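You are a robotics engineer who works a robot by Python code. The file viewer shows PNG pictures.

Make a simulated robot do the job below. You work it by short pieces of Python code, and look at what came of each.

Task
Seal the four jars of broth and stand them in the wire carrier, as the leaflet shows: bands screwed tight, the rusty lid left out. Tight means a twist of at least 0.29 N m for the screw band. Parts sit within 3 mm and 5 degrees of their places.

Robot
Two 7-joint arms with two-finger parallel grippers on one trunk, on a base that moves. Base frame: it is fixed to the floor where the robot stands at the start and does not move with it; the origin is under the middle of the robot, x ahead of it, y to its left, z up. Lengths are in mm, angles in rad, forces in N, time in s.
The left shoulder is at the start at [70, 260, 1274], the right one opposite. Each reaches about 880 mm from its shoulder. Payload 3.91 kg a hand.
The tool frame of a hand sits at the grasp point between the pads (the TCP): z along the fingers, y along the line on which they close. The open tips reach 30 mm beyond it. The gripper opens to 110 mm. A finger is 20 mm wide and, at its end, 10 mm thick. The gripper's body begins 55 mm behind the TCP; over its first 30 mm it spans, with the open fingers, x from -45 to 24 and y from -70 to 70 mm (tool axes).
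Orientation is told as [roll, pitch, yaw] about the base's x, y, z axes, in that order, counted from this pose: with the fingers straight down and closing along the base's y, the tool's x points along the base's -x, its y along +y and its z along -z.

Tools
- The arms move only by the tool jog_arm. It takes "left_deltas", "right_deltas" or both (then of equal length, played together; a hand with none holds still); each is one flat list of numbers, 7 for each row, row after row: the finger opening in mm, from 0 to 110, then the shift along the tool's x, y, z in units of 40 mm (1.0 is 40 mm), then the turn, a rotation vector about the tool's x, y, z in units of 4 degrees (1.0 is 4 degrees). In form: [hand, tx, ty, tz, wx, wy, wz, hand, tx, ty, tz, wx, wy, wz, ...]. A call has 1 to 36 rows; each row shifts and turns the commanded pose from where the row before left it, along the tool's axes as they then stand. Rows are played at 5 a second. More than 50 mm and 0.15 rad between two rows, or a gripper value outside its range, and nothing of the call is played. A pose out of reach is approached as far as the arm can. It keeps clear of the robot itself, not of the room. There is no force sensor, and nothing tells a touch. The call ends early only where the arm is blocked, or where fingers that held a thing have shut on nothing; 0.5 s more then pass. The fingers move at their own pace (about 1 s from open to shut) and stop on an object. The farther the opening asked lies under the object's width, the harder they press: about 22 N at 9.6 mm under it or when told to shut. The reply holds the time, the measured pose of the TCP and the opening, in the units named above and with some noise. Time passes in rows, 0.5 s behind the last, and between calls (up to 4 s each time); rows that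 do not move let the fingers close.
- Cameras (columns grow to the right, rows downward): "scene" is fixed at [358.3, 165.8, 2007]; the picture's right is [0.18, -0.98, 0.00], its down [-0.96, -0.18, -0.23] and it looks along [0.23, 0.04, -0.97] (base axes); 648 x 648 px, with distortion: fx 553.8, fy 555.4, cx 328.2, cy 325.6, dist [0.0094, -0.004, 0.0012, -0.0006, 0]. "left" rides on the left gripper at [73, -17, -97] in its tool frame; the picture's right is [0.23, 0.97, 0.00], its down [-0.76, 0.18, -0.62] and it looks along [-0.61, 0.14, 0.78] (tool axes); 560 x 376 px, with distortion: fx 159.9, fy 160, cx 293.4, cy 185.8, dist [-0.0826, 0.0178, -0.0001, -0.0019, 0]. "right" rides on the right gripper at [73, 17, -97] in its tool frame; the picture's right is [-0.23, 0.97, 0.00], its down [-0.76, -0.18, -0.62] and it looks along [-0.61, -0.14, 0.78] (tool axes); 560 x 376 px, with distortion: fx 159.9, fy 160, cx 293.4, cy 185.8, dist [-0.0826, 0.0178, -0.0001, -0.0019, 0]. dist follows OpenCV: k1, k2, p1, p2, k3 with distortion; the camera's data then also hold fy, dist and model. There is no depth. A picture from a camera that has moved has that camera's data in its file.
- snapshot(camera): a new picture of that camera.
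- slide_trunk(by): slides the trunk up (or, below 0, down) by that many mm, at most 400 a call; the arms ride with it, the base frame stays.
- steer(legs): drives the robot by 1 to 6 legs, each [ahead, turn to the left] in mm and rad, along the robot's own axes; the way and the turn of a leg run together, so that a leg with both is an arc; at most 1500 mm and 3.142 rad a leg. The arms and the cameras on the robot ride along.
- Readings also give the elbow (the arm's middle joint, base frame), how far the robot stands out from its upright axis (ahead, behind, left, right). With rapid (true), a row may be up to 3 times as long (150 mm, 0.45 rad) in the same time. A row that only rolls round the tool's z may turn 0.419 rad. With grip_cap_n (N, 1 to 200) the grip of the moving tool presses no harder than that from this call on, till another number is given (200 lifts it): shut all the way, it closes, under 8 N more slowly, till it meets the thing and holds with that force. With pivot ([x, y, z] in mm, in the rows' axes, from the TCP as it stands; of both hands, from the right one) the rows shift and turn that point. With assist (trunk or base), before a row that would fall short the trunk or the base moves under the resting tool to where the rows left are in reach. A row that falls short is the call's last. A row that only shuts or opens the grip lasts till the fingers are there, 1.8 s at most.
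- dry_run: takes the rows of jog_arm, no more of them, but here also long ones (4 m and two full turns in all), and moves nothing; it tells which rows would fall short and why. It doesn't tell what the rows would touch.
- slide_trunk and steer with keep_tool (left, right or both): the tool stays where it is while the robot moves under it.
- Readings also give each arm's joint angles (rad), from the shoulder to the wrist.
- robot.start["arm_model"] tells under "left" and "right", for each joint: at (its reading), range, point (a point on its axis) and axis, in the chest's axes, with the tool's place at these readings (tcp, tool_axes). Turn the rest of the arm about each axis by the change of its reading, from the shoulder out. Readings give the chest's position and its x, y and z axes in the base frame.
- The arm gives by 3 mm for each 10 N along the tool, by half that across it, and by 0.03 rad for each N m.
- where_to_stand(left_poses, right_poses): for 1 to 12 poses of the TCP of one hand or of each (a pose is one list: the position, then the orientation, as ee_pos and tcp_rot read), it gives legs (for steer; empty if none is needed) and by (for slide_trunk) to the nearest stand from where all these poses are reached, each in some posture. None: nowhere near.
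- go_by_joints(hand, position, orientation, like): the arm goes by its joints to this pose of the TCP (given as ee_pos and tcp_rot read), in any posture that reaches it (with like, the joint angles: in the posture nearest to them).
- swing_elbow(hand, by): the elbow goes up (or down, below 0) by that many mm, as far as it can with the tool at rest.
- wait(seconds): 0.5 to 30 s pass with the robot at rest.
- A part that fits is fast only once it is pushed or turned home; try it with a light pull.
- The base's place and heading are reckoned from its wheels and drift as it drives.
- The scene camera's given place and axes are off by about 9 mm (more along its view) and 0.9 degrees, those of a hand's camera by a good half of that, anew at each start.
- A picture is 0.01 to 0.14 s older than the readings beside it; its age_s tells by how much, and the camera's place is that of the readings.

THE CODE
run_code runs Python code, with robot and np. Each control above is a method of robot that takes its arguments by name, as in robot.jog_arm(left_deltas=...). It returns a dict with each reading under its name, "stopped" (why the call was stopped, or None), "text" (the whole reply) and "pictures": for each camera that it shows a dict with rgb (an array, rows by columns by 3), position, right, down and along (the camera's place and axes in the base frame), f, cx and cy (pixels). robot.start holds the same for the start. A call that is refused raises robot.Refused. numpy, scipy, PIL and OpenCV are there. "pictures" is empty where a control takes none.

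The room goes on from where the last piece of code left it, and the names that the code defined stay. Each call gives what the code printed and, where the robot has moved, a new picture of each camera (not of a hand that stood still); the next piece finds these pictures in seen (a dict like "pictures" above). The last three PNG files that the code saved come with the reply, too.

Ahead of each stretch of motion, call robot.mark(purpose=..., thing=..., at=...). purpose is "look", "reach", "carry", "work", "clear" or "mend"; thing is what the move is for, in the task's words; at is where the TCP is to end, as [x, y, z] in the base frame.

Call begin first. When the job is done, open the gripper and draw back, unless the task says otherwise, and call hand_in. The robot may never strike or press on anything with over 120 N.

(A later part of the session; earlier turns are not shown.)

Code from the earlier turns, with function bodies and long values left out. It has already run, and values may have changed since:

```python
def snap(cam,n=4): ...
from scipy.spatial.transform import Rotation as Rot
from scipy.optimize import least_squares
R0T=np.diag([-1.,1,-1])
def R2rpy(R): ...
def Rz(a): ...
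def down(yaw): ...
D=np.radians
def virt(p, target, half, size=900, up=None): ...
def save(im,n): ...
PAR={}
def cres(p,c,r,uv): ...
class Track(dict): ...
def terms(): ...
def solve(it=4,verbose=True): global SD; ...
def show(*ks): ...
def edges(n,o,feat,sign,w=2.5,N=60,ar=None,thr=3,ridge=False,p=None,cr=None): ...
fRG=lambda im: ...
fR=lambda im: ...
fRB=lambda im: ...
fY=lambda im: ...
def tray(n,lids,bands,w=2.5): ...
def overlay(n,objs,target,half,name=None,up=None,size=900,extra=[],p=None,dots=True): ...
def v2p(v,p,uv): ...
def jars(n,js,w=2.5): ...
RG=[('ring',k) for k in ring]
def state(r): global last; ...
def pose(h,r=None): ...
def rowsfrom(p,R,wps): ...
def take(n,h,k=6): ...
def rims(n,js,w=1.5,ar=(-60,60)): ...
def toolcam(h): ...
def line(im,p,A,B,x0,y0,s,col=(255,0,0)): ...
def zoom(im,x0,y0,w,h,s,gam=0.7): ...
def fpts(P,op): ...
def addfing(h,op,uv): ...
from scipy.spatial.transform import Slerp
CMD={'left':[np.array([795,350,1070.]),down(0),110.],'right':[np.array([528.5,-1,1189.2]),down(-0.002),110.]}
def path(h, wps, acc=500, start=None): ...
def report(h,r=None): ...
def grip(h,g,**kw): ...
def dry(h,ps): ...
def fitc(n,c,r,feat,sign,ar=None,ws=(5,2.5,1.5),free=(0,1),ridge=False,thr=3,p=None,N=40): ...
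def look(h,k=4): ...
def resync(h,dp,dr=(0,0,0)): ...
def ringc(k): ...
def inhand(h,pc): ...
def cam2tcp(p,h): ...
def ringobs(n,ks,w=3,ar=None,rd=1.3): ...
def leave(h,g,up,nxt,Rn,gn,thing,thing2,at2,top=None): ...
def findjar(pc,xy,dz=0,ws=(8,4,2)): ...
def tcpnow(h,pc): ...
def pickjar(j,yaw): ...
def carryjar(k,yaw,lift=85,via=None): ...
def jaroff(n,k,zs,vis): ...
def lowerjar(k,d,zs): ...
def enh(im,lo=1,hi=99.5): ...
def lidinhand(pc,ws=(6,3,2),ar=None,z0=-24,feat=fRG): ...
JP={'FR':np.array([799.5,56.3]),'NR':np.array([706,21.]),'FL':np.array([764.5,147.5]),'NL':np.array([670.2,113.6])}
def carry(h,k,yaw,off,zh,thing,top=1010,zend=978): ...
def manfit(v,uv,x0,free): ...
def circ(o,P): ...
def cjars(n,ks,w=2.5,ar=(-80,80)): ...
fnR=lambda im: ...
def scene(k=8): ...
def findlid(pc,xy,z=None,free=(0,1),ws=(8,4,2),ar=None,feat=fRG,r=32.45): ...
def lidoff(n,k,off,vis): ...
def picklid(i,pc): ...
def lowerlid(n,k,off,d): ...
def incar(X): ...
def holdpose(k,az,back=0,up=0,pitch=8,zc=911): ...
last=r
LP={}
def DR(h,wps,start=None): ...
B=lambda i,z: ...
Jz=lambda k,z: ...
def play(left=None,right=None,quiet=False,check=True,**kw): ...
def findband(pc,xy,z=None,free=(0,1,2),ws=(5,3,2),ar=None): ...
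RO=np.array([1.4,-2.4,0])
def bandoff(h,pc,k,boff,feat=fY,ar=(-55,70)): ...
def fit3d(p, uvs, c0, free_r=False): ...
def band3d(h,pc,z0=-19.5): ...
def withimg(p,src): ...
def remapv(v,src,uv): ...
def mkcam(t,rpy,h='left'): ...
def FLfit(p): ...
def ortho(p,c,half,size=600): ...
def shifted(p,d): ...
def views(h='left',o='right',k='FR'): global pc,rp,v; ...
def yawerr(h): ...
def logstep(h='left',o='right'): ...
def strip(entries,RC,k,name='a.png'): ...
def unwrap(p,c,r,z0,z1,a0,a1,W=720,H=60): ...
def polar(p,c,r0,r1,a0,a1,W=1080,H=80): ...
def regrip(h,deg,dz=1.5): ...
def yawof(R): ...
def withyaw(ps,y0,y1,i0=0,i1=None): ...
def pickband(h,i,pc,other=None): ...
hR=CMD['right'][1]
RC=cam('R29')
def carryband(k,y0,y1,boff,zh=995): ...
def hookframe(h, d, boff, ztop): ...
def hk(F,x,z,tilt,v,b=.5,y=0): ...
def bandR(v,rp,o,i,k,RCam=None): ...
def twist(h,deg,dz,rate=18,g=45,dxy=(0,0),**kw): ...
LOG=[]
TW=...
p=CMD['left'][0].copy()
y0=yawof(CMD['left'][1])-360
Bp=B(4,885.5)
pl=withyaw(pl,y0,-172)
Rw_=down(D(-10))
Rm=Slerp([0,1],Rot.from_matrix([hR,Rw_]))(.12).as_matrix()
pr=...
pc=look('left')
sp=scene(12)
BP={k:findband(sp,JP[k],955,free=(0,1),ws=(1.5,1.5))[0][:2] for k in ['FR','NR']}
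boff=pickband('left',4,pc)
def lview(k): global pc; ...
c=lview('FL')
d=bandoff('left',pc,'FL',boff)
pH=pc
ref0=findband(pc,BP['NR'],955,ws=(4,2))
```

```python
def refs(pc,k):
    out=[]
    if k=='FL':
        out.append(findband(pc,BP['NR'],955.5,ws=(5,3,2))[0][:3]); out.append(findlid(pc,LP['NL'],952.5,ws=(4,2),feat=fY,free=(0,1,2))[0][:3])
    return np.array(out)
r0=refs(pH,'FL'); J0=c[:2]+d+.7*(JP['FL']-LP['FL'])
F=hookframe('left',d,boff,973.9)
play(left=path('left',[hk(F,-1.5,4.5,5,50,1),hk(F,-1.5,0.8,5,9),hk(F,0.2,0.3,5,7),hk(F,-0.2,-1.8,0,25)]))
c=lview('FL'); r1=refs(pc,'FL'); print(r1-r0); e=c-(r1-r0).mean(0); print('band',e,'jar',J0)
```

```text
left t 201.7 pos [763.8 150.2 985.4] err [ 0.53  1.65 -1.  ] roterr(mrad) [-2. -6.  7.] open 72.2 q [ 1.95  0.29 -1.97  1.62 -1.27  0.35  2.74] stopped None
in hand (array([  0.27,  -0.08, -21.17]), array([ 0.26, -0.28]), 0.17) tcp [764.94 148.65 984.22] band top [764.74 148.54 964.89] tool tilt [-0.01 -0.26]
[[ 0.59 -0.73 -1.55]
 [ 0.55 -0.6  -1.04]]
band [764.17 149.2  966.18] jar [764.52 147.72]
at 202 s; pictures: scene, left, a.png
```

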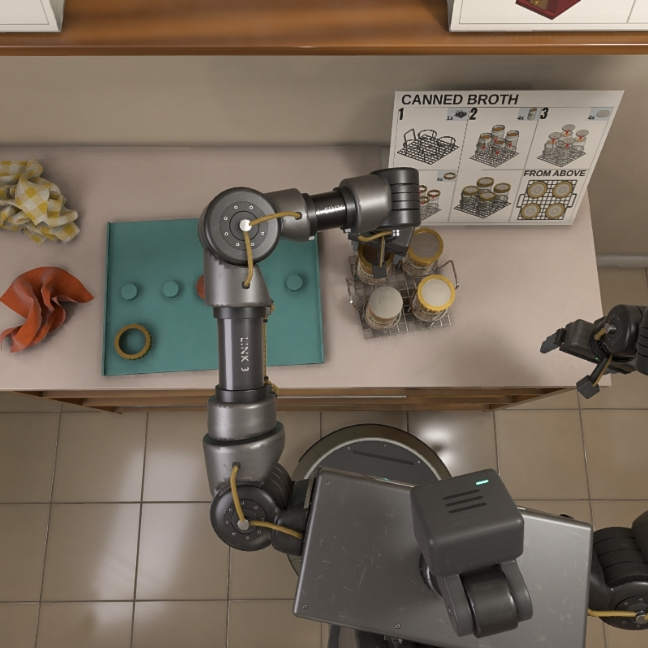

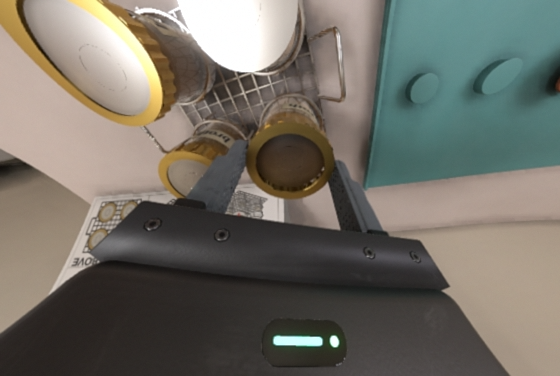

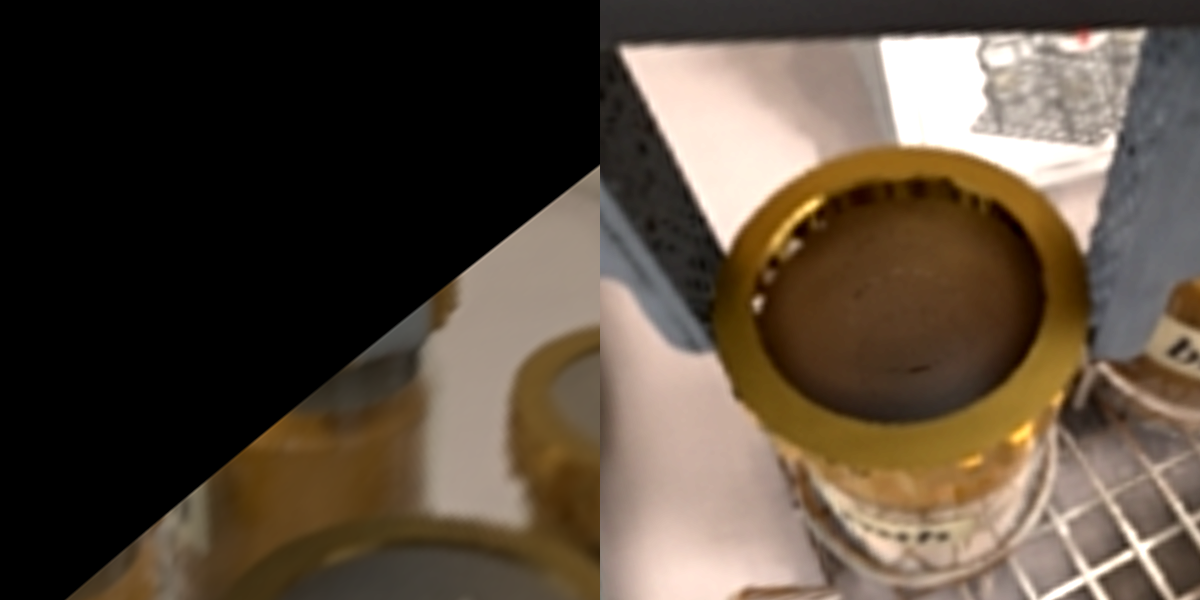

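```python
p=CMD['left'][0]+np.r_[(J0-e[:2])*[.5,.9],0]
play(left=path('left',[dict(p=p,v=4,b=.2),dict(p=p-[0,0,6.8],v=7)]))
c=lview('FL'); r1=refs(pc,'FL'); print(r1-r0); e=c-(r1-r0).mean(0); print('band',e,'jar',J0)
```

```text
left t 203.4 pos [765.1 147.4 980.2] err [1.65 0.18 0.6 ] roterr(mrad) [-2. -6.  7.] open 72.2 q [ 1.94  0.29 -1.97  1.62 -1.27  0.34  2.75] stopped None
in hand (array([  0.33,  -0.05, -21.18]), array([0.12, 0.26]), 0.15) tcp [764.42 147.67 980.54] band top [764.25 147.53 961.21] tool tilt [-0.08 -0.36]
[[ 0.06  0.14 -1.06]
 [ 0.4   0.33 -0.96]]
band [764.03 147.3  962.22] jar [764.52 147.72]
at 203 s; pictures: scene, left, a.png
```

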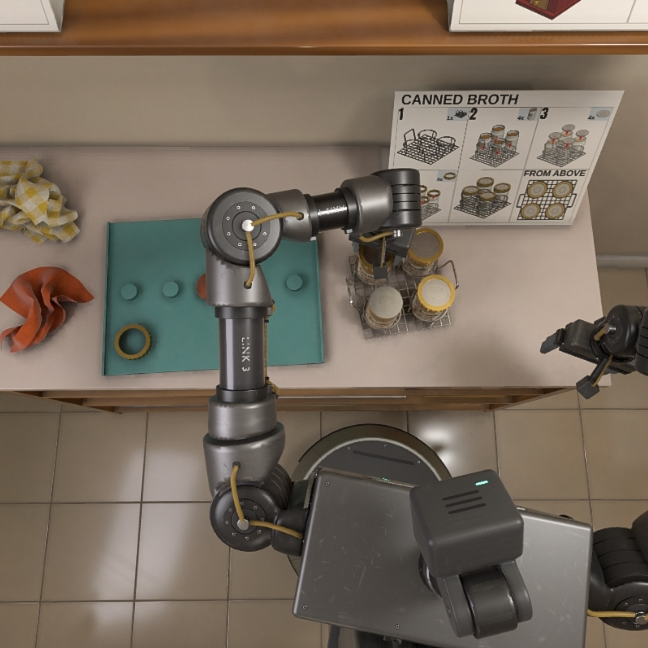

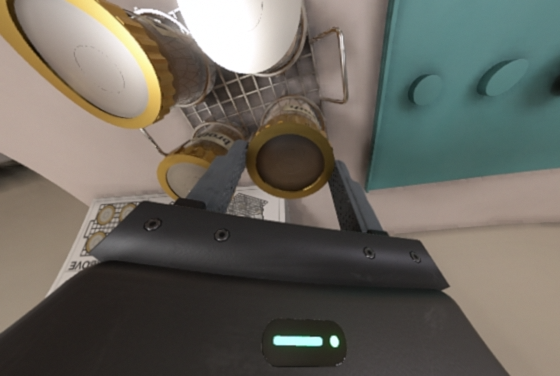

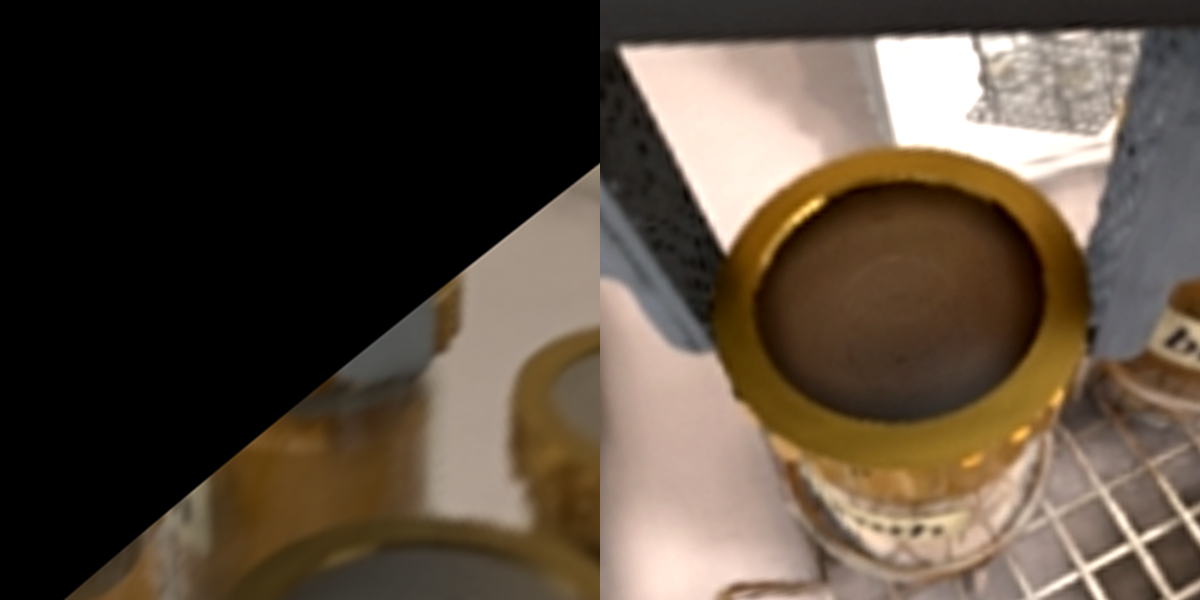

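```python
robot.mark(purpose='work',thing='screw band',at=[764,147,976])
twist('left',320,-3.4)
c=lview('FL'); print(findband(pc,BP['NR'],955.5,ws=(5,3,2)),findlid(pc,LP['NL'],952.5,ws=(4,2),feat=fY,free=(0,1,2)))
save(np.hstack([enh(virt(p_,np.r_[JP['FL']+[-15,0],925],70,600)['rgb'],1,97) for p_ in (pH,pc)]),'a.png')
```

```text
left t 207.6 pos [763.4 146.  976. ] err [-0.05 -1.22 -0.2 ] roterr(mrad) [-1. -3.  3.] open 72.2 q [ 2.1   0.2  -2.29  1.67 -0.93  0.46 -2.72] stopped None
in hand (array([  0.09,   0.02, -20.94]), array([0.79, 0.21]), 0.14) tcp [763.82 145.97 977.94] band top [763.69 145.67 958.61] tool tilt [-0.17  0.01]
numpy/_core/fromnumeric.py:3860: RuntimeWarning: Mean of empty slice.
  return _methods._mean(a, axis=axis, dtype=dtype,
numpy/_core/_methods.py:144: RuntimeWarning: invalid value encountered in scalar divide
  ret = ret.dtype.type(ret / rcount)
(array([706.36,  19.81, 955.5 ,  27.96]), 0, nan) (array([669.51, 113.46, 951.31,  32.45]), 15, 0.11)
at 208 s; pictures: scene, left, a.png
```

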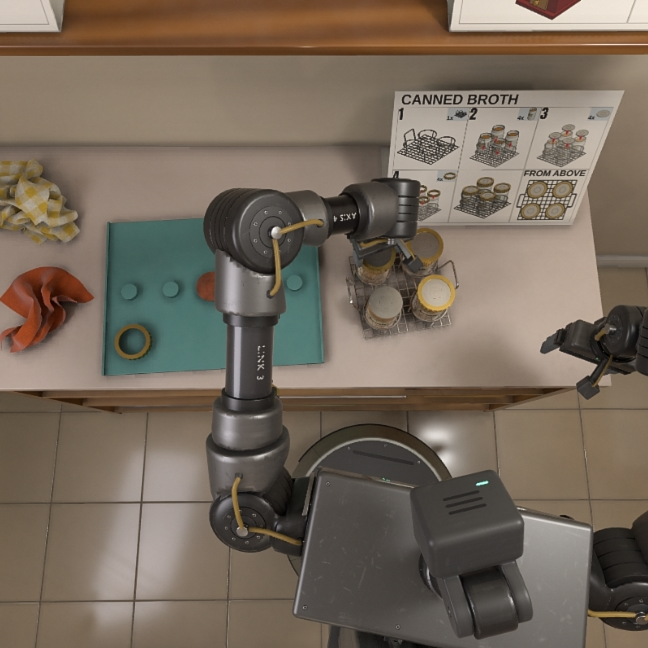

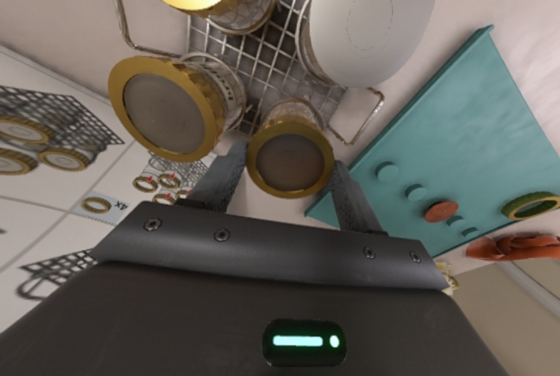

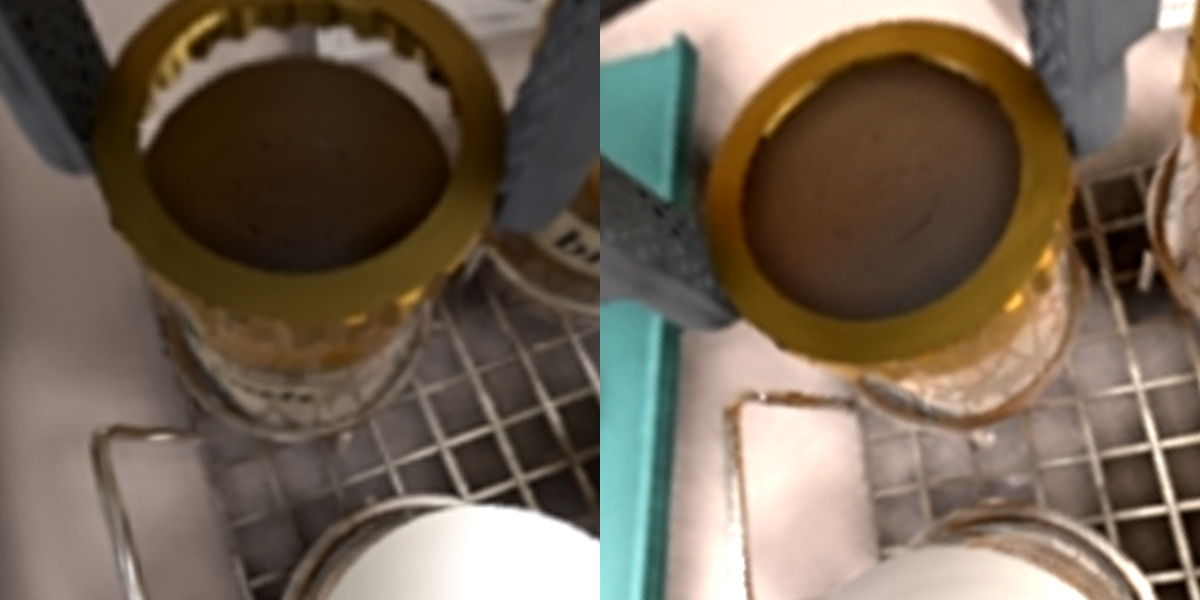

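```python
p=CMD['left'][0].copy(); y0=yawof(CMD['left'][1])-360; print(y0)
o=np.array([212,3.8,0]); Bp=B(1,885.5); Q=Rz(D(-15))@(Bp-o)+o
for v_ in range(200,40,-4):
    pl=path('left',[dict(p=[p[0],p[1],1015],g=86,v=min(90,v_),b=15),dict(p=[730,260,1012],g=96,v=v_,b=40),dict(p=Q+[0,0,45],v=v_)],acc=350)
    if len(pl)>=20: break
pl=withyaw(pl,y0,-172)
robot.mark(purpose='clear',thing='screw band',at=[p[0],p[1],1015])
play(left=[(p,CMD['left'][1],86)]*2,quiet=True)
robot.mark(purpose='reach',thing='screw band',at=Bp.tolist())
play(left=pl)
b0=np.array(last['robot x, y, heading']); ch0=np.array(last['chest position']); ax0=np.array(last['chest axes'])
r=robot.steer(legs=[[0,float(D(15))]]); last=r; print(r['text'])
```

```text
-328.0
rows 20 deg/row 8.210526315789474
left t 213.1 pos [658.2 512.3 930.7] err [-1.16 -0.04  0.2 ] roterr(mrad) [ 6. -1.  5.] open 96.0 q [ 2.13  1.14 -2.3   1.8  -1.31  0.16 -0.82] stopped None
time_s: 215.0
left_ee_pos: [506.0, 613.0, 930.8]
left_tcp_rot: [-0.006, 0.001, -2.729]
left_opening: 96.0
left_joint angles: [2.124, 1.138, -2.3, 1.805, -1.309, 0.164, -0.826]
left_elbow: [277.1, 638.2, 1252.5]
right_ee_pos: [656.8, -111.9, 1049.6]
right_tcp_rot: [-0.002, 0.001, 0.093]
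right_opening: 95.9
right_joint angles: [2.253, 0.613, -1.951, 2.321, -1.216, 0.424, -2.857]
right_elbow: [650.0, -347.7, 1372.0]
trunk travel left (down, up): [-685.0, 255.0]
robot x, y, heading: [209.4, 2.9, 0.27]
stands out: [546.0, 284.0, 673.0, 529.0]
chest position: [211.5, 0.8, 1173.3]
chest axes: [[0.9632, 0.2686, -0.0002], [-0.2686, 0.9632, 0.0001], [0.0002, -0.0001, 1.0]]
at 215 s; pictures: scene, right, left
```

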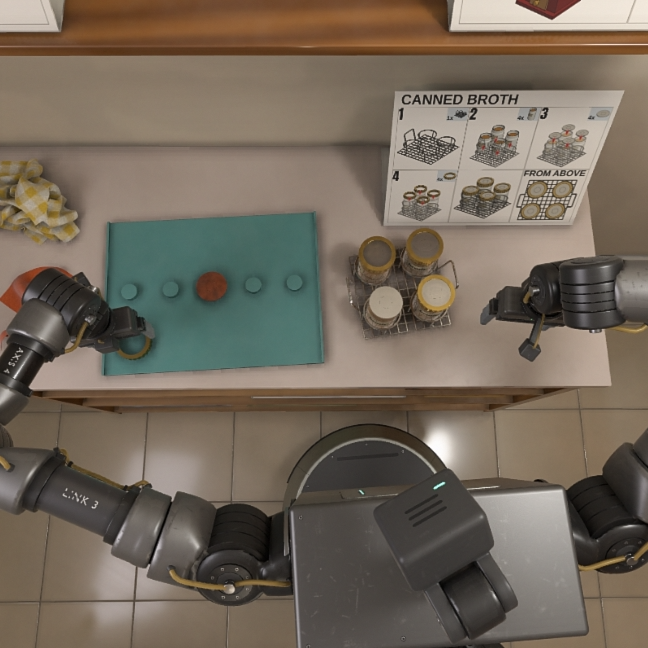

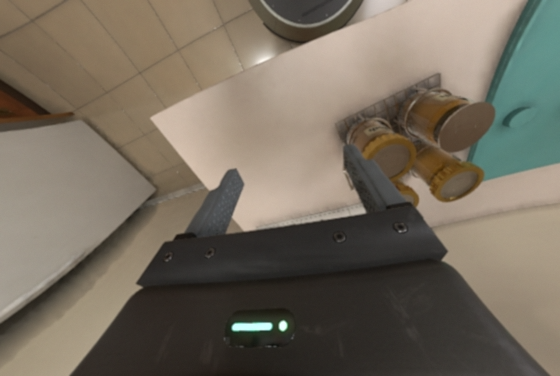

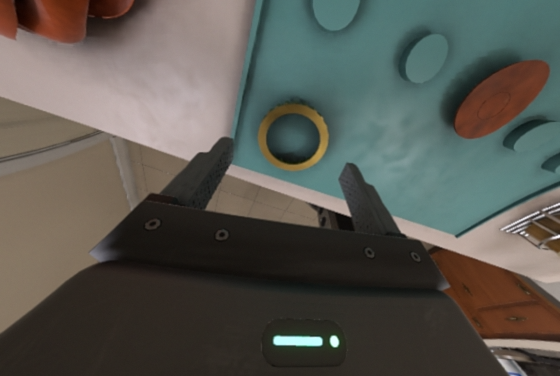

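```python
th=np.arctan2(last['chest axes'][0][1],last['chest axes'][0][0])-np.arctan2(ax0[0][1],ax0[0][0]); ch1=np.array(last['chest position']); print(th,ch0,ch1)
for h in CMD:
    CMD[h][0]=Rz(th)@(CMD[h][0]-[210.7,.7,0])+[211,.7,0]; CMD[h][1]=Rz(th)@CMD[h][1]; report(h)
pc=look('left',6); rp=look('right',8); sp=scene(10)
print(findband(pc,PAR['band1'],ws=(7,4,2)),PAR['band1'],cam2tcp(pc,'left')[0]); print(findlid(pc,PAR['lid3'],free=(0,1)),PAR['lid3'])
BP['FL']=findband(sp,JP['FL'],957,free=(0,1),ws=(1.5,1.5))[0][:2]; print(BP['FL'],JP['FL'],ringc('FL'))
print(findlid(rp,LP['NL'],952.5,ws=(4,2),feat=fnR,ar=(-100,100)),LP['NL'],findband(rp,BP['FL'],957,free=(0,1),ws=(3,2)),BP['FL'],cam2tcp(rp,'right')[0])
overlay(None,[],[740,80,920],130,'b.png',p=sp,extra=[(np.r_[JP[k],952.5],32.5) for k in ['NL']]+[(np.r_[ringc(k)[:2],955],28) for k in ['FR','NR','FL']],size=800);
```

```text
0.27015324360030657 [ 211.5    0.9 1173.3] [ 211.5    0.8 1173.3]
left t 215.0 pos [506.  613.  930.8] err [-0.84 -0.52  0.3 ] roterr(mrad) [6. 1. 3.] open 96.0 q [ 2.12  1.14 -2.3   1.8  -1.31  0.16 -0.83] stopped None
right t 215.0 pos [ 656.8 -111.9 1049.6] err [-0.59  3.17 -0.4 ] roterr(mrad) [-2.  1. -3.] open 95.9 q [ 2.25  0.61 -1.95  2.32 -1.22  0.42 -2.86] stopped None
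(array([509.08, 612.13, 866.4 ,  27.96]), 60, 0.09) [512.5 610.8] [505.65 612.29 931.96]
(array([656.83, 479.81, 866.38,  32.45]), 60, 0.4) [659.54 478.08]
[763.47 146.41] [764.45 147.14] [763.22 148.92 881.95]
(array([669.05, 116.47, 952.5 ,  32.45]), 27, 0.12) [669.29 112.78] (array([762.68, 150.28, 957.  ,  27.96]), 60, 0.2) [763.47 146.41] [ 657.12 -111.5  1050.1 ]
at 215 s; pictures: b.png
```

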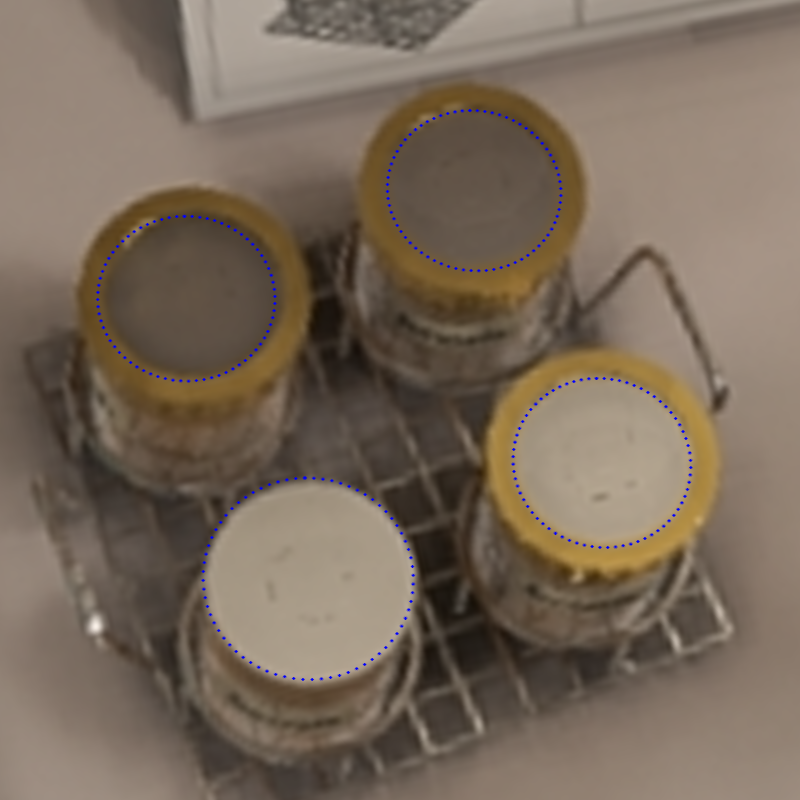

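```python
DRIFT=Rz(-0.0053); O=np.array([211,1,0.])
def toW(p): return DRIFT@(np.array(p)-O)+O
_pose0=pose; _snap0=snap
def pose(h,r=None):
    p,R=_pose0(h,r); return toW(p),DRIFT@R
def snap(c,n=4):
    p=_snap0(c,n)
    if c!='scene':
        p['position']=toW(p['position'])
        for k in ['right','down','along']: p[k]=DRIFT@p[k]
    return p
for h in CMD: CMD[h][0]=toW(CMD[h][0]); CMD[h][1]=DRIFT@CMD[h][1]
boff=pickband('left',1,look('left'))
y0=yawof(CMD['left'][1]); print(y0)
play(left=carryband('NL',y0,-16,boff))
print([l for l in last['text'].split('\n') if 'allow' in l])
c=lview('NL'); d=bandoff('left',pc,'NL',boff); print(d); pH=pc
overlay(None,RG,np.r_[JP['NL'],940],110,'b.png',p=pc,extra=[(np.r_[LP['NL'],952.5],32.45)]+[(np.r_[BP[k],955],28) for k in BP]);
```

```text
left t 216.7 pos [512.14 611.41 886.4 ] err [-1.4  -0.33  1.13] roterr(mrad) [6. 1. 5.] open 90.1 q [ 1.97  1.14 -2.25  1.77 -1.23  0.09 -0.84] stopped None
before closing (array([ -0.51,   0.02, -19.98,  27.96]), 60, 0.09)
left t 218.1 pos [512.34 611.41 885.3 ] err [-1.58 -0.48  0.03] roterr(mrad) [6. 1. 5.] open 71.5 q [ 1.96  1.14 -2.25  1.77 -1.23  0.09 -0.84] stopped None
in hand (array([  0.7 ,  -0.16, -19.82,  27.96]), 60, 0.1)
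-156.82502695135216
rows 20 deg/row 7.823612608408453
left t 222.6 pos [669.4  113.77 993.9 ] err [ 0.74  0.65 -1.1 ] roterr(mrad) [ 3.  3. -6.] open 71.5 q [ 1.97 -0.04 -1.85  1.68 -1.24  0.37  2.74] stopped None
["left joints allow a turn about the tool's z of: [5.061, -0.175]"]
in hand (array([  1.06,  -0.24, -21.03]), array([ 0.35, -0.66]), 0.18) tcp [667.89 114.45 993.85] band top [668.48 114.17 974.03] tool tilt [0.15 0.15]
band [668.48 114.17 974.03] lid (array([669.12, 113.88, 952.5 ,  32.45]), 30, 0.19) was [669.29 112.78]
[ 0.65 -0.29]
at 223 s; pictures: scene, left, a.png, b.png
```

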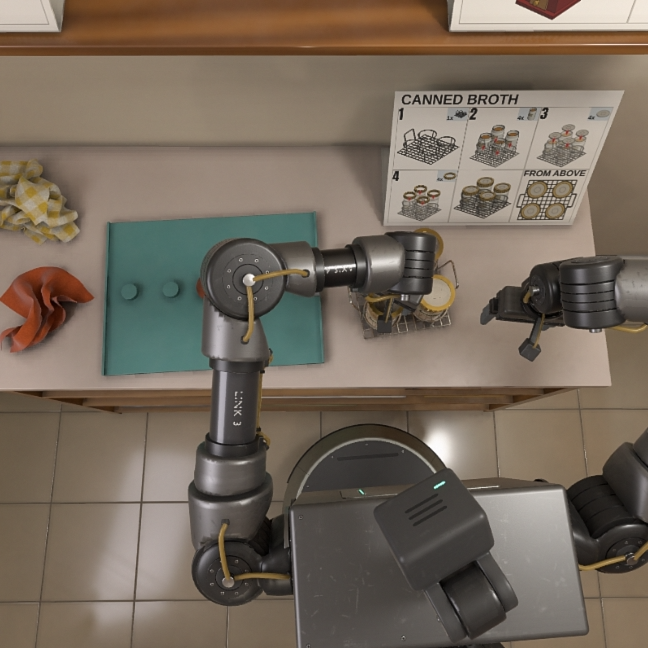

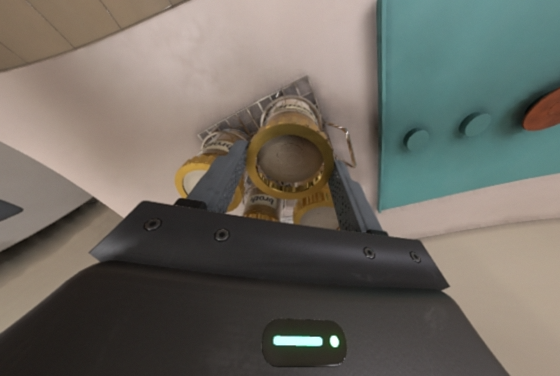

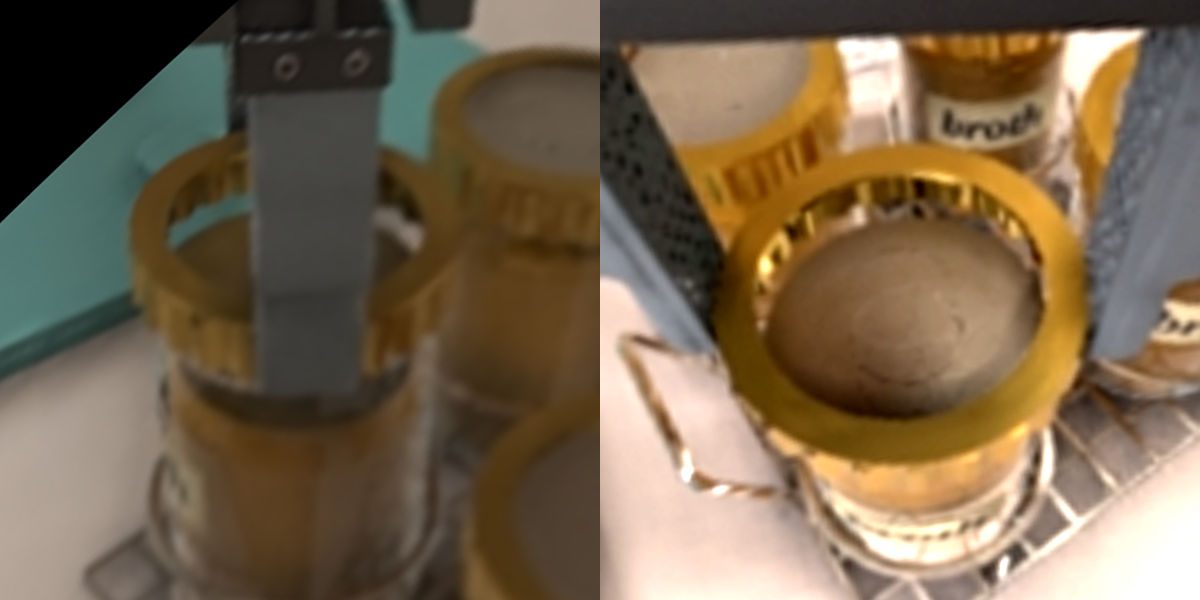

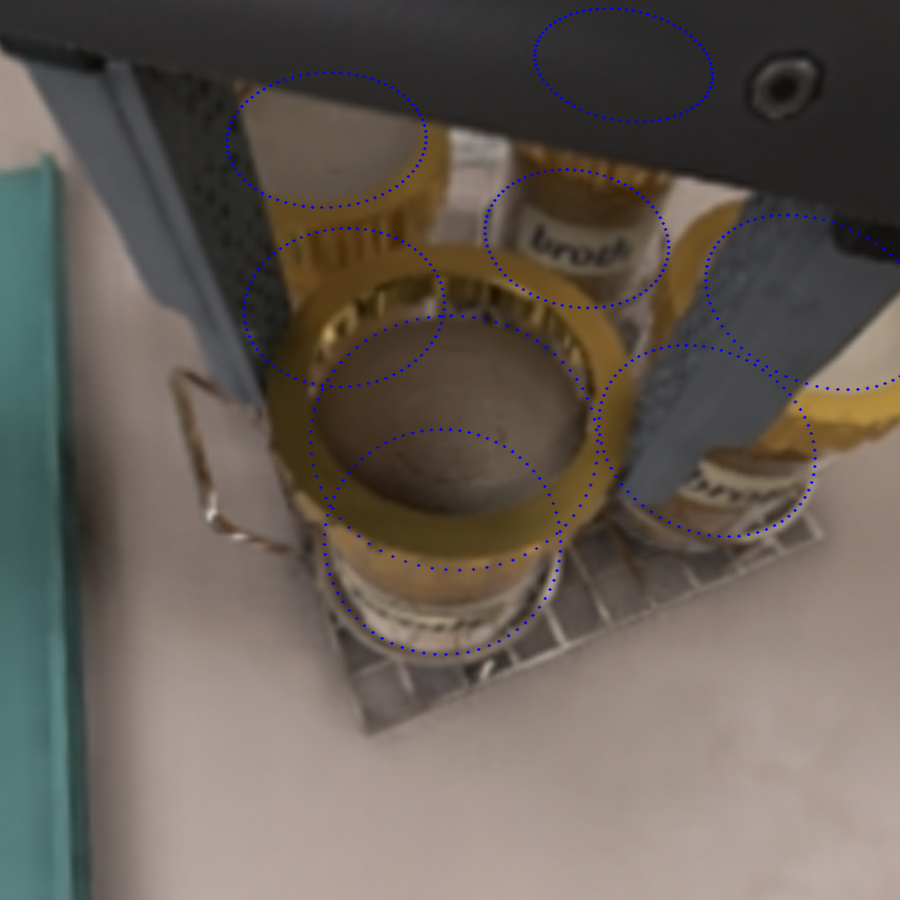

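```python
def refpose(pc):
    # shift of the camera that best fits the two neighbouring bands and this jar's ring
    dd=np.zeros(3)
    for w in (4,2.5,2):
        q=shifted(pc,dd); ob=[]
        for k,z_,ar in [('FL',957.3,(170,275)),('NR',955.6,(195,330))]:
            c_=np.r_[BP[k],z_]; ob.append((c_,27.96,edges(None,None,fRB,1,w,p=q,cr=(c_,27.96),ar=ar,N=40)))
        f=lambda x: np.concatenate([cres(shifted(pc,x),*o_) for o_ in ob]+[x*.3])
        s=least_squares(f,dd,loss='cauchy',f_scale=.4); dd=s.x
    print([len(o_[2]) for o_ in ob],np.median(np.abs(s.fun)).round(2),dd)
    return dd
e0=refpose(pH); J0=c[:2]+d+.6*(JP['NL']-LP['NL'])+e0[:2]; print(J0)
F=hookframe('left',d,boff,974.0)
play(left=path('left',[hk(F,-1.5,4.5,5,50,1),hk(F,-1.5,0.8,5,9),hk(F,0.2,0.3,5,7),hk(F,-0.1,-1.8,0,25)]))
c=lview('NL'); e=c+refpose(pc); print('band',e,'jar',J0)
```

```text
[37, 38] 0.1 [ 1.34 -1.77 -0.15]
[671.3  112.51]
left t 225.5 pos [668.7  112.28 984.4 ] err [-0.52 -0.58 -1.9 ] roterr(mrad) [ 3. -2. -1.] open 71.5 q [ 1.96 -0.04 -1.86  1.68 -1.22  0.36  2.75] stopped None
in hand (array([  1.05,  -0.22, -21.05]), array([ 0.4 , -0.73]), 0.18) tcp [668.49 112.78 986.6 ] band top [669.12 112.51 966.78] tool tilt [0.21 0.05]
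[32, 32] 0.1 [ 0.06 -1.26  0.05]
band [669.18 111.25 966.83] jar [671.3  112.51]
at 226 s; pictures: scene, left, a.png
```

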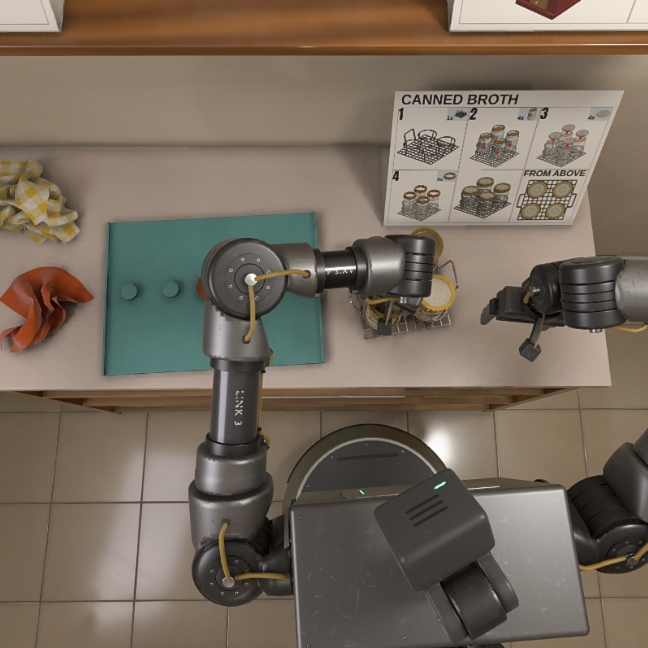

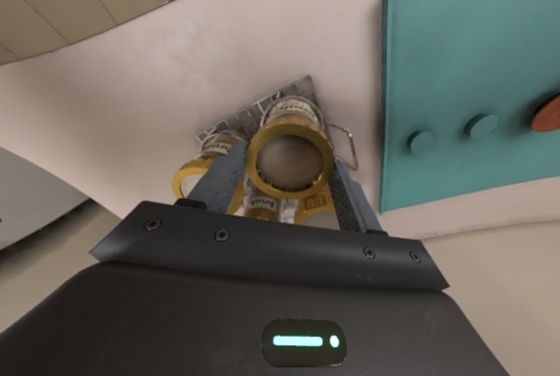

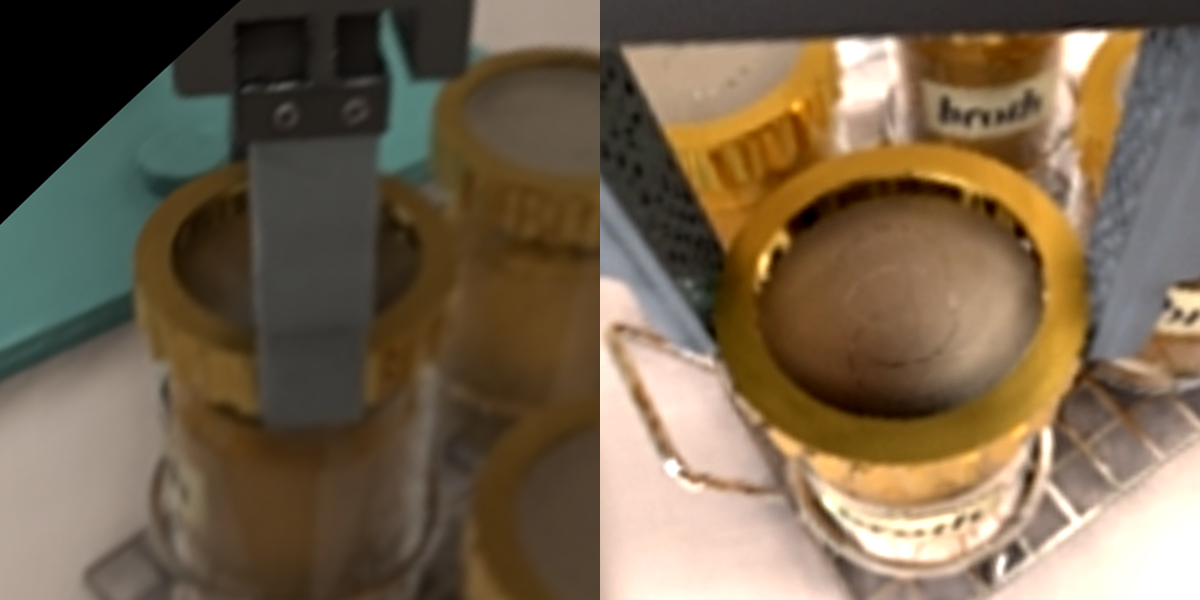

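```python
p=CMD['left'][0]+[1.5,1.3,-.5]
play(left=path('left',[dict(p=p,v=4,b=.2),dict(p=p-[0,0,6.6],v=7)]))
c=lview('NL'); e=c+refpose(pc); print('band',e,'jar',J0); print([l for l in last['text'].split('\n') if 'allow' in l])
```

```text
left t 227.3 pos [669.31 115.27 980.2 ] err [-1.4   1.12  1.  ] roterr(mrad) [-2. -5.  2.] open 71.2 q [ 1.95 -0.03 -1.87  1.68 -1.22  0.34  2.75] stopped None
in hand (array([  0.52,  -0.21, -20.71]), array([0.18, 0.09]), 0.21) tcp [669.59 116.18 981.41] band top [670.3  115.82 961.6 ] tool tilt [ 0.02 -0.24]
[28, 36] 0.1 [ 0.48 -1.74  0.04]
band [670.78 114.09 961.63] jar [671.3  112.51]
["left joints allow a turn about the tool's z of: [5.061, -0.175]"]
at 227 s; pictures: scene, left, a.png
```

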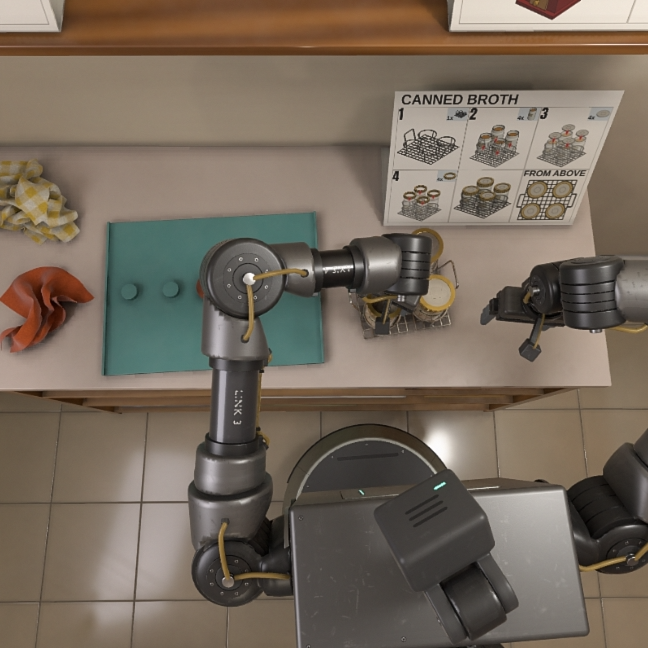

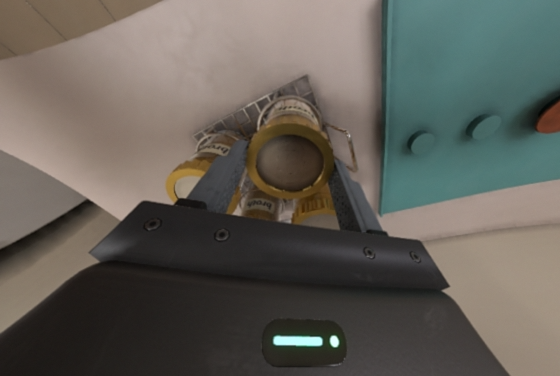

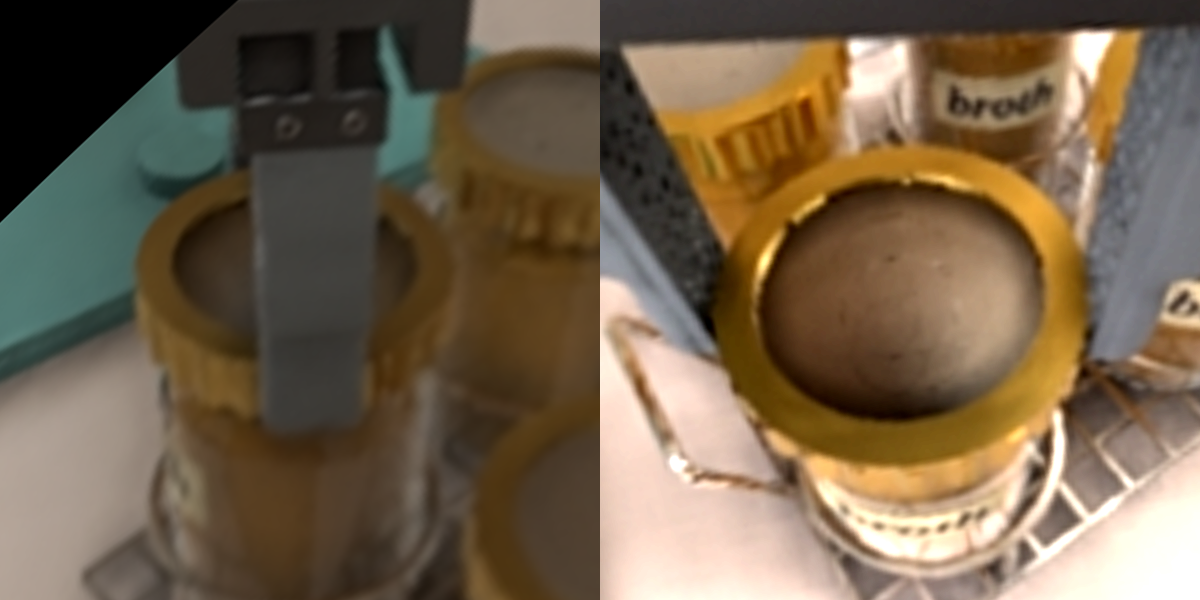

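```python
robot.mark(purpose='work',thing='screw band',at=[670,115,977])
twist('left',275,-3.3,dxy=(0,-.5))
c=lview('NL')
p=CMD['left'][0].copy(); R=CMD['left'][1]; print(yawof(R))
JP['NL']=ringc('NL')[:2]+[.4,0]; JP['FL']=BP['FL'].copy()
hp,hR=holdpose('NL',-90)
print(np.degrees(Rot.from_matrix(hR@R.T).magnitude()))
sl=Slerp([0,1],Rot.from_matrix([R,hR]))
hb=holdpose('NL',-90,62,16)[0]
pl=path('left',[dict(p=[p[0],p[1],1025],g=86,v=110,b=18),dict(p=[635,205,1030],R=sl(.55).as_matrix(),v=220,b=50),dict(p=hb+[-8,22,25],R=hR,v=200,b=20),dict(p=hb,v=70)],acc=350)
print(len(pl),DR('left',[(a,b) for a,b,_ in pl]+[(hp,hR),holdpose('NL',-90,62,14),holdpose('FL',-90,62,14),holdpose('FL',-90)]))
def handpts(g):
    P=[]
    for s in (-1,1):
        for z_ in np.linspace(-55,30,12):
            for x_ in (-10,10):
                for y_ in (0,10 if z_>3 else 16): P.append([x_,s*(g/2+y_),z_])
    for z_ in (-55,-70,-85,-110):
        for x_ in np.linspace(-45,24,6):
            for y_ in np.linspace(-70,70,11): P.append([x_,y_,z_])
    return np.array(P)
def clear(ps,h):
    out=[]
    for p,R,g in ps:
        cm=np.array([[73+a,(-17 if h=='left' else 17)+b,-105+c_] for a in(-15,30) for b in(-20,20) for c_ in(-25,20)])
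        X=np.r_[handpts(g),cm]@R.T+p; m=1e9
        for k in JP:
            rr=np.linalg.norm(X[:,:2]-JP[k],axis=1)
            m=min(m,np.hypot(np.maximum(rr-37.7,0),np.maximum(np.abs(X[:,2]-949)-9,0)).min(),np.hypot(np.maximum(rr-34,0),np.maximum(X[:,2]-940,0)).min())
        out.append((round(m),round(X[:,2].min())))
    return out
print(clear(pl,'left'))
for yw in [-10,-40]:
    print(DR('right',[(Jz('NL',1015),down(D(yw))),(Jz('NL',975),down(D(yw))),(Jz('NL',975),down(D(yw-140))),(Jz('NL',975),down(D(yw-270))),(Jz('NL',1010),down(D(yw-200))),(Jz('FL',1010),down(D(yw-100))),(Jz('FL',975),down(D(yw-30))),(Jz('FL',975),down(D(yw-150))),(Jz('FL',975),down(D(yw-270)))]))
```

```text
left t 231.2 pos [670.3  113.77 977.7 ] err [-0.41  0.11  1.8 ] roterr(mrad) [ 4. -3.  1.] open 71.2 q [ 2.15 -0.13 -2.18  1.73 -0.82  0.47 -1.92] stopped None
in hand (array([  0.46,  -0.15, -20.72]), array([0.86, 0.14]), 0.24) tcp [670.48 114.14 978.62] band top [670.93 114.81 958.8 ] tool tilt [-0.09 -0.27]
69.00000000000001
90.33815745611402
20 every row is in reach
[(6, 953), (15, 971), (32, 989), (38, 994), (39, 992), (41, 991), (44, 990), (48, 991), (54, 992), (60, 992), (59, 988), (55, 980), (50, 972), (47, 962), (47, 946), (47, 934), (43, 924), (37, 916), (30, 906), (27, 901)]
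right hand would fall short: row 1, 2, 3, 4, 5, 6, 7, 8, 9 (row 1: the arm would meet the other arm; short by 102.0 mm and 0.122 rad; another posture of the arm reaches the last pose; with assist the robot looks for a place from which the rows are in reach)
right hand would fall short: row 1, 2, 3, 4, 5, 6, 7, 8, 9 (row 1: the arm would meet the other arm; short by 107.0 mm and 0.349 rad; the last pose is in reach with the trunk moved by -200.0 mm; with assist the robot looks for a place from which the rows are in reach)
at 231 s; pictures: scene, left, a.png
```

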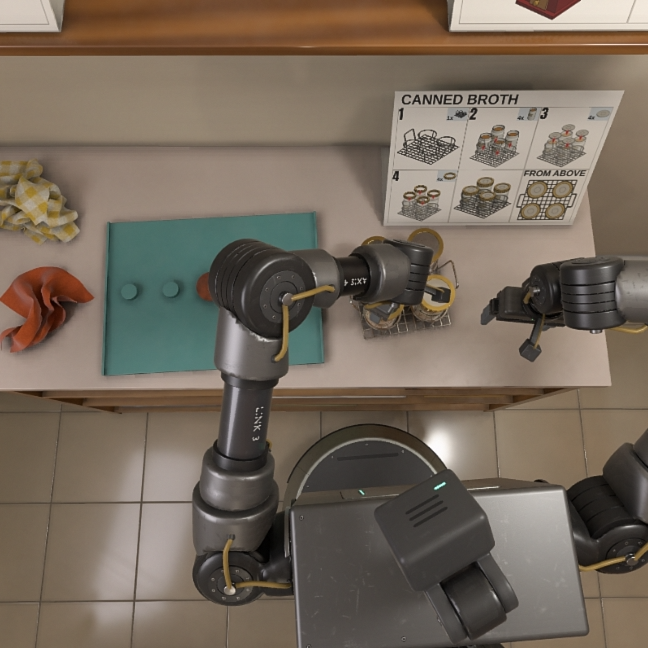

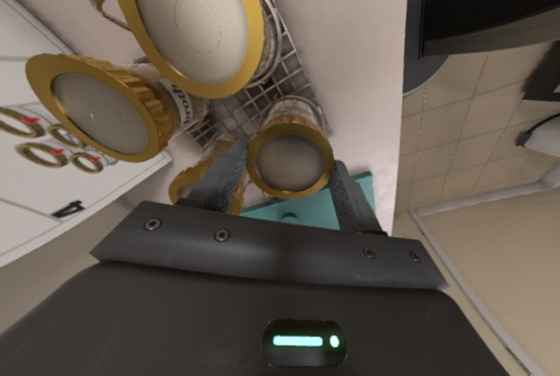

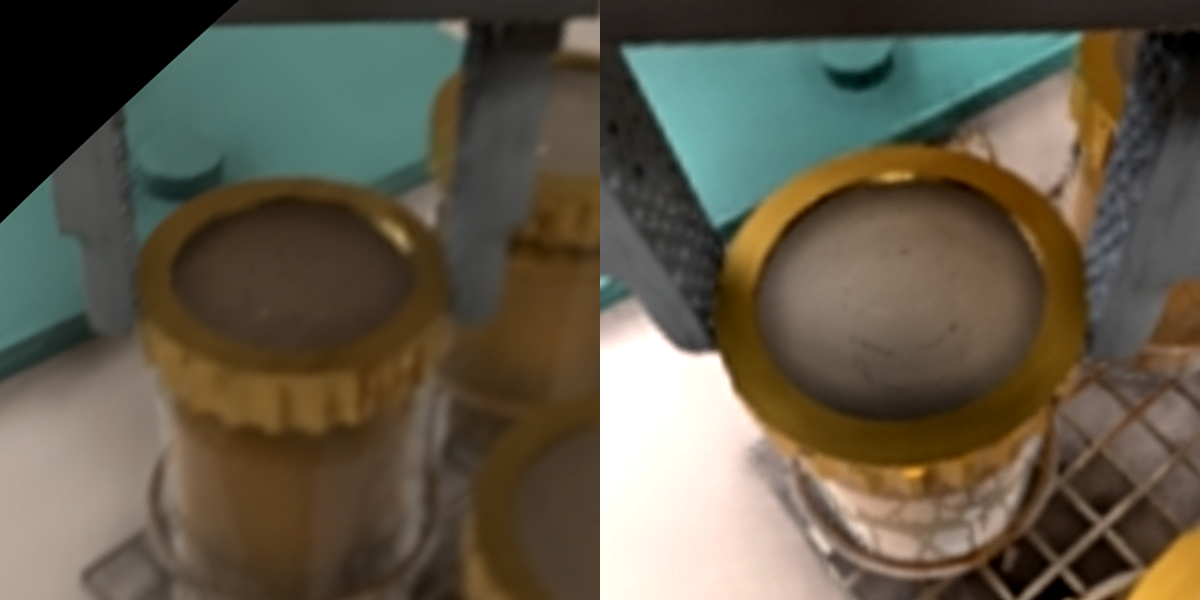

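```python
robot.mark(purpose='clear',thing='screw band',at=[p[0],p[1],1025])
play(left=[(p,R,86)]*2,quiet=True)
robot.mark(purpose='reach',thing='jar of broth',at=hp.tolist())
play(left=pl)
sp=scene(10); BP['NL']=findband(sp,JP['NL'],958,free=(0,1),ws=(1.5,1.5))[0][:2]; print(BP['NL'],ringc('NL'))
pc=look('left',8); print(cam2tcp(pc,'left')[0])
for k in ['NL','FL']: print(k,findband(pc,BP[k],958,ws=(3,2),ar=(80,280)),findband(pc,BP[k],958,ws=(3,2),free=(0,1),ar=(80,280)),BP[k])
overlay(None,RG,np.r_[JP['NL'],915],110,'a.png',up=[0,0,1],p=pc,extra=[(np.r_[BP[k],958],r_) for k in ['NL','FL'] for r_ in (27.96,36.9)]);
for yw in [-10,-40]:
    print(DR('right',[(Jz('NL',1015),down(D(yw))),(Jz('NL',975),down(D(yw))),(Jz('NL',975),down(D(yw-140))),(Jz('NL',975),down(D(yw-270))),(Jz('NL',1010),down(D(yw-200))),(Jz('FL',1010),down(D(yw-100))),(Jz('FL',975),down(D(yw-30))),(Jz('FL',975),down(D(yw-150))),(Jz('FL',975),down(D(yw-270)))]))
```

```text
left t 236.5 pos [642.6  189.22 936.3 ] err [ 0.42  1.73 -1.83] roterr(mrad) [ 2. -1. -3.] open 86.7 q [ 1.34  0.81 -1.99  1.98  0.22  0.28 -2.01] stopped None
[669.93 114.34] [669.94 113.43 881.95]
[642.3  189.2  936.92]
NL (array([670.9 , 114.9 , 957.93,  27.96]), 60, 0.1) (array([670.86, 115.05, 958.  ,  27.96]), 60, 0.1) [669.93 114.34]
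FL (array([764.  , 147.66, 957.19,  27.96]), 60, 0.1) (array([762.58, 148.87, 958.  ,  27.96]), 60, 0.13) [763.47 146.41]
every row is in reach
every row is in reach
at 237 s; pictures: scene, left, a.png
```

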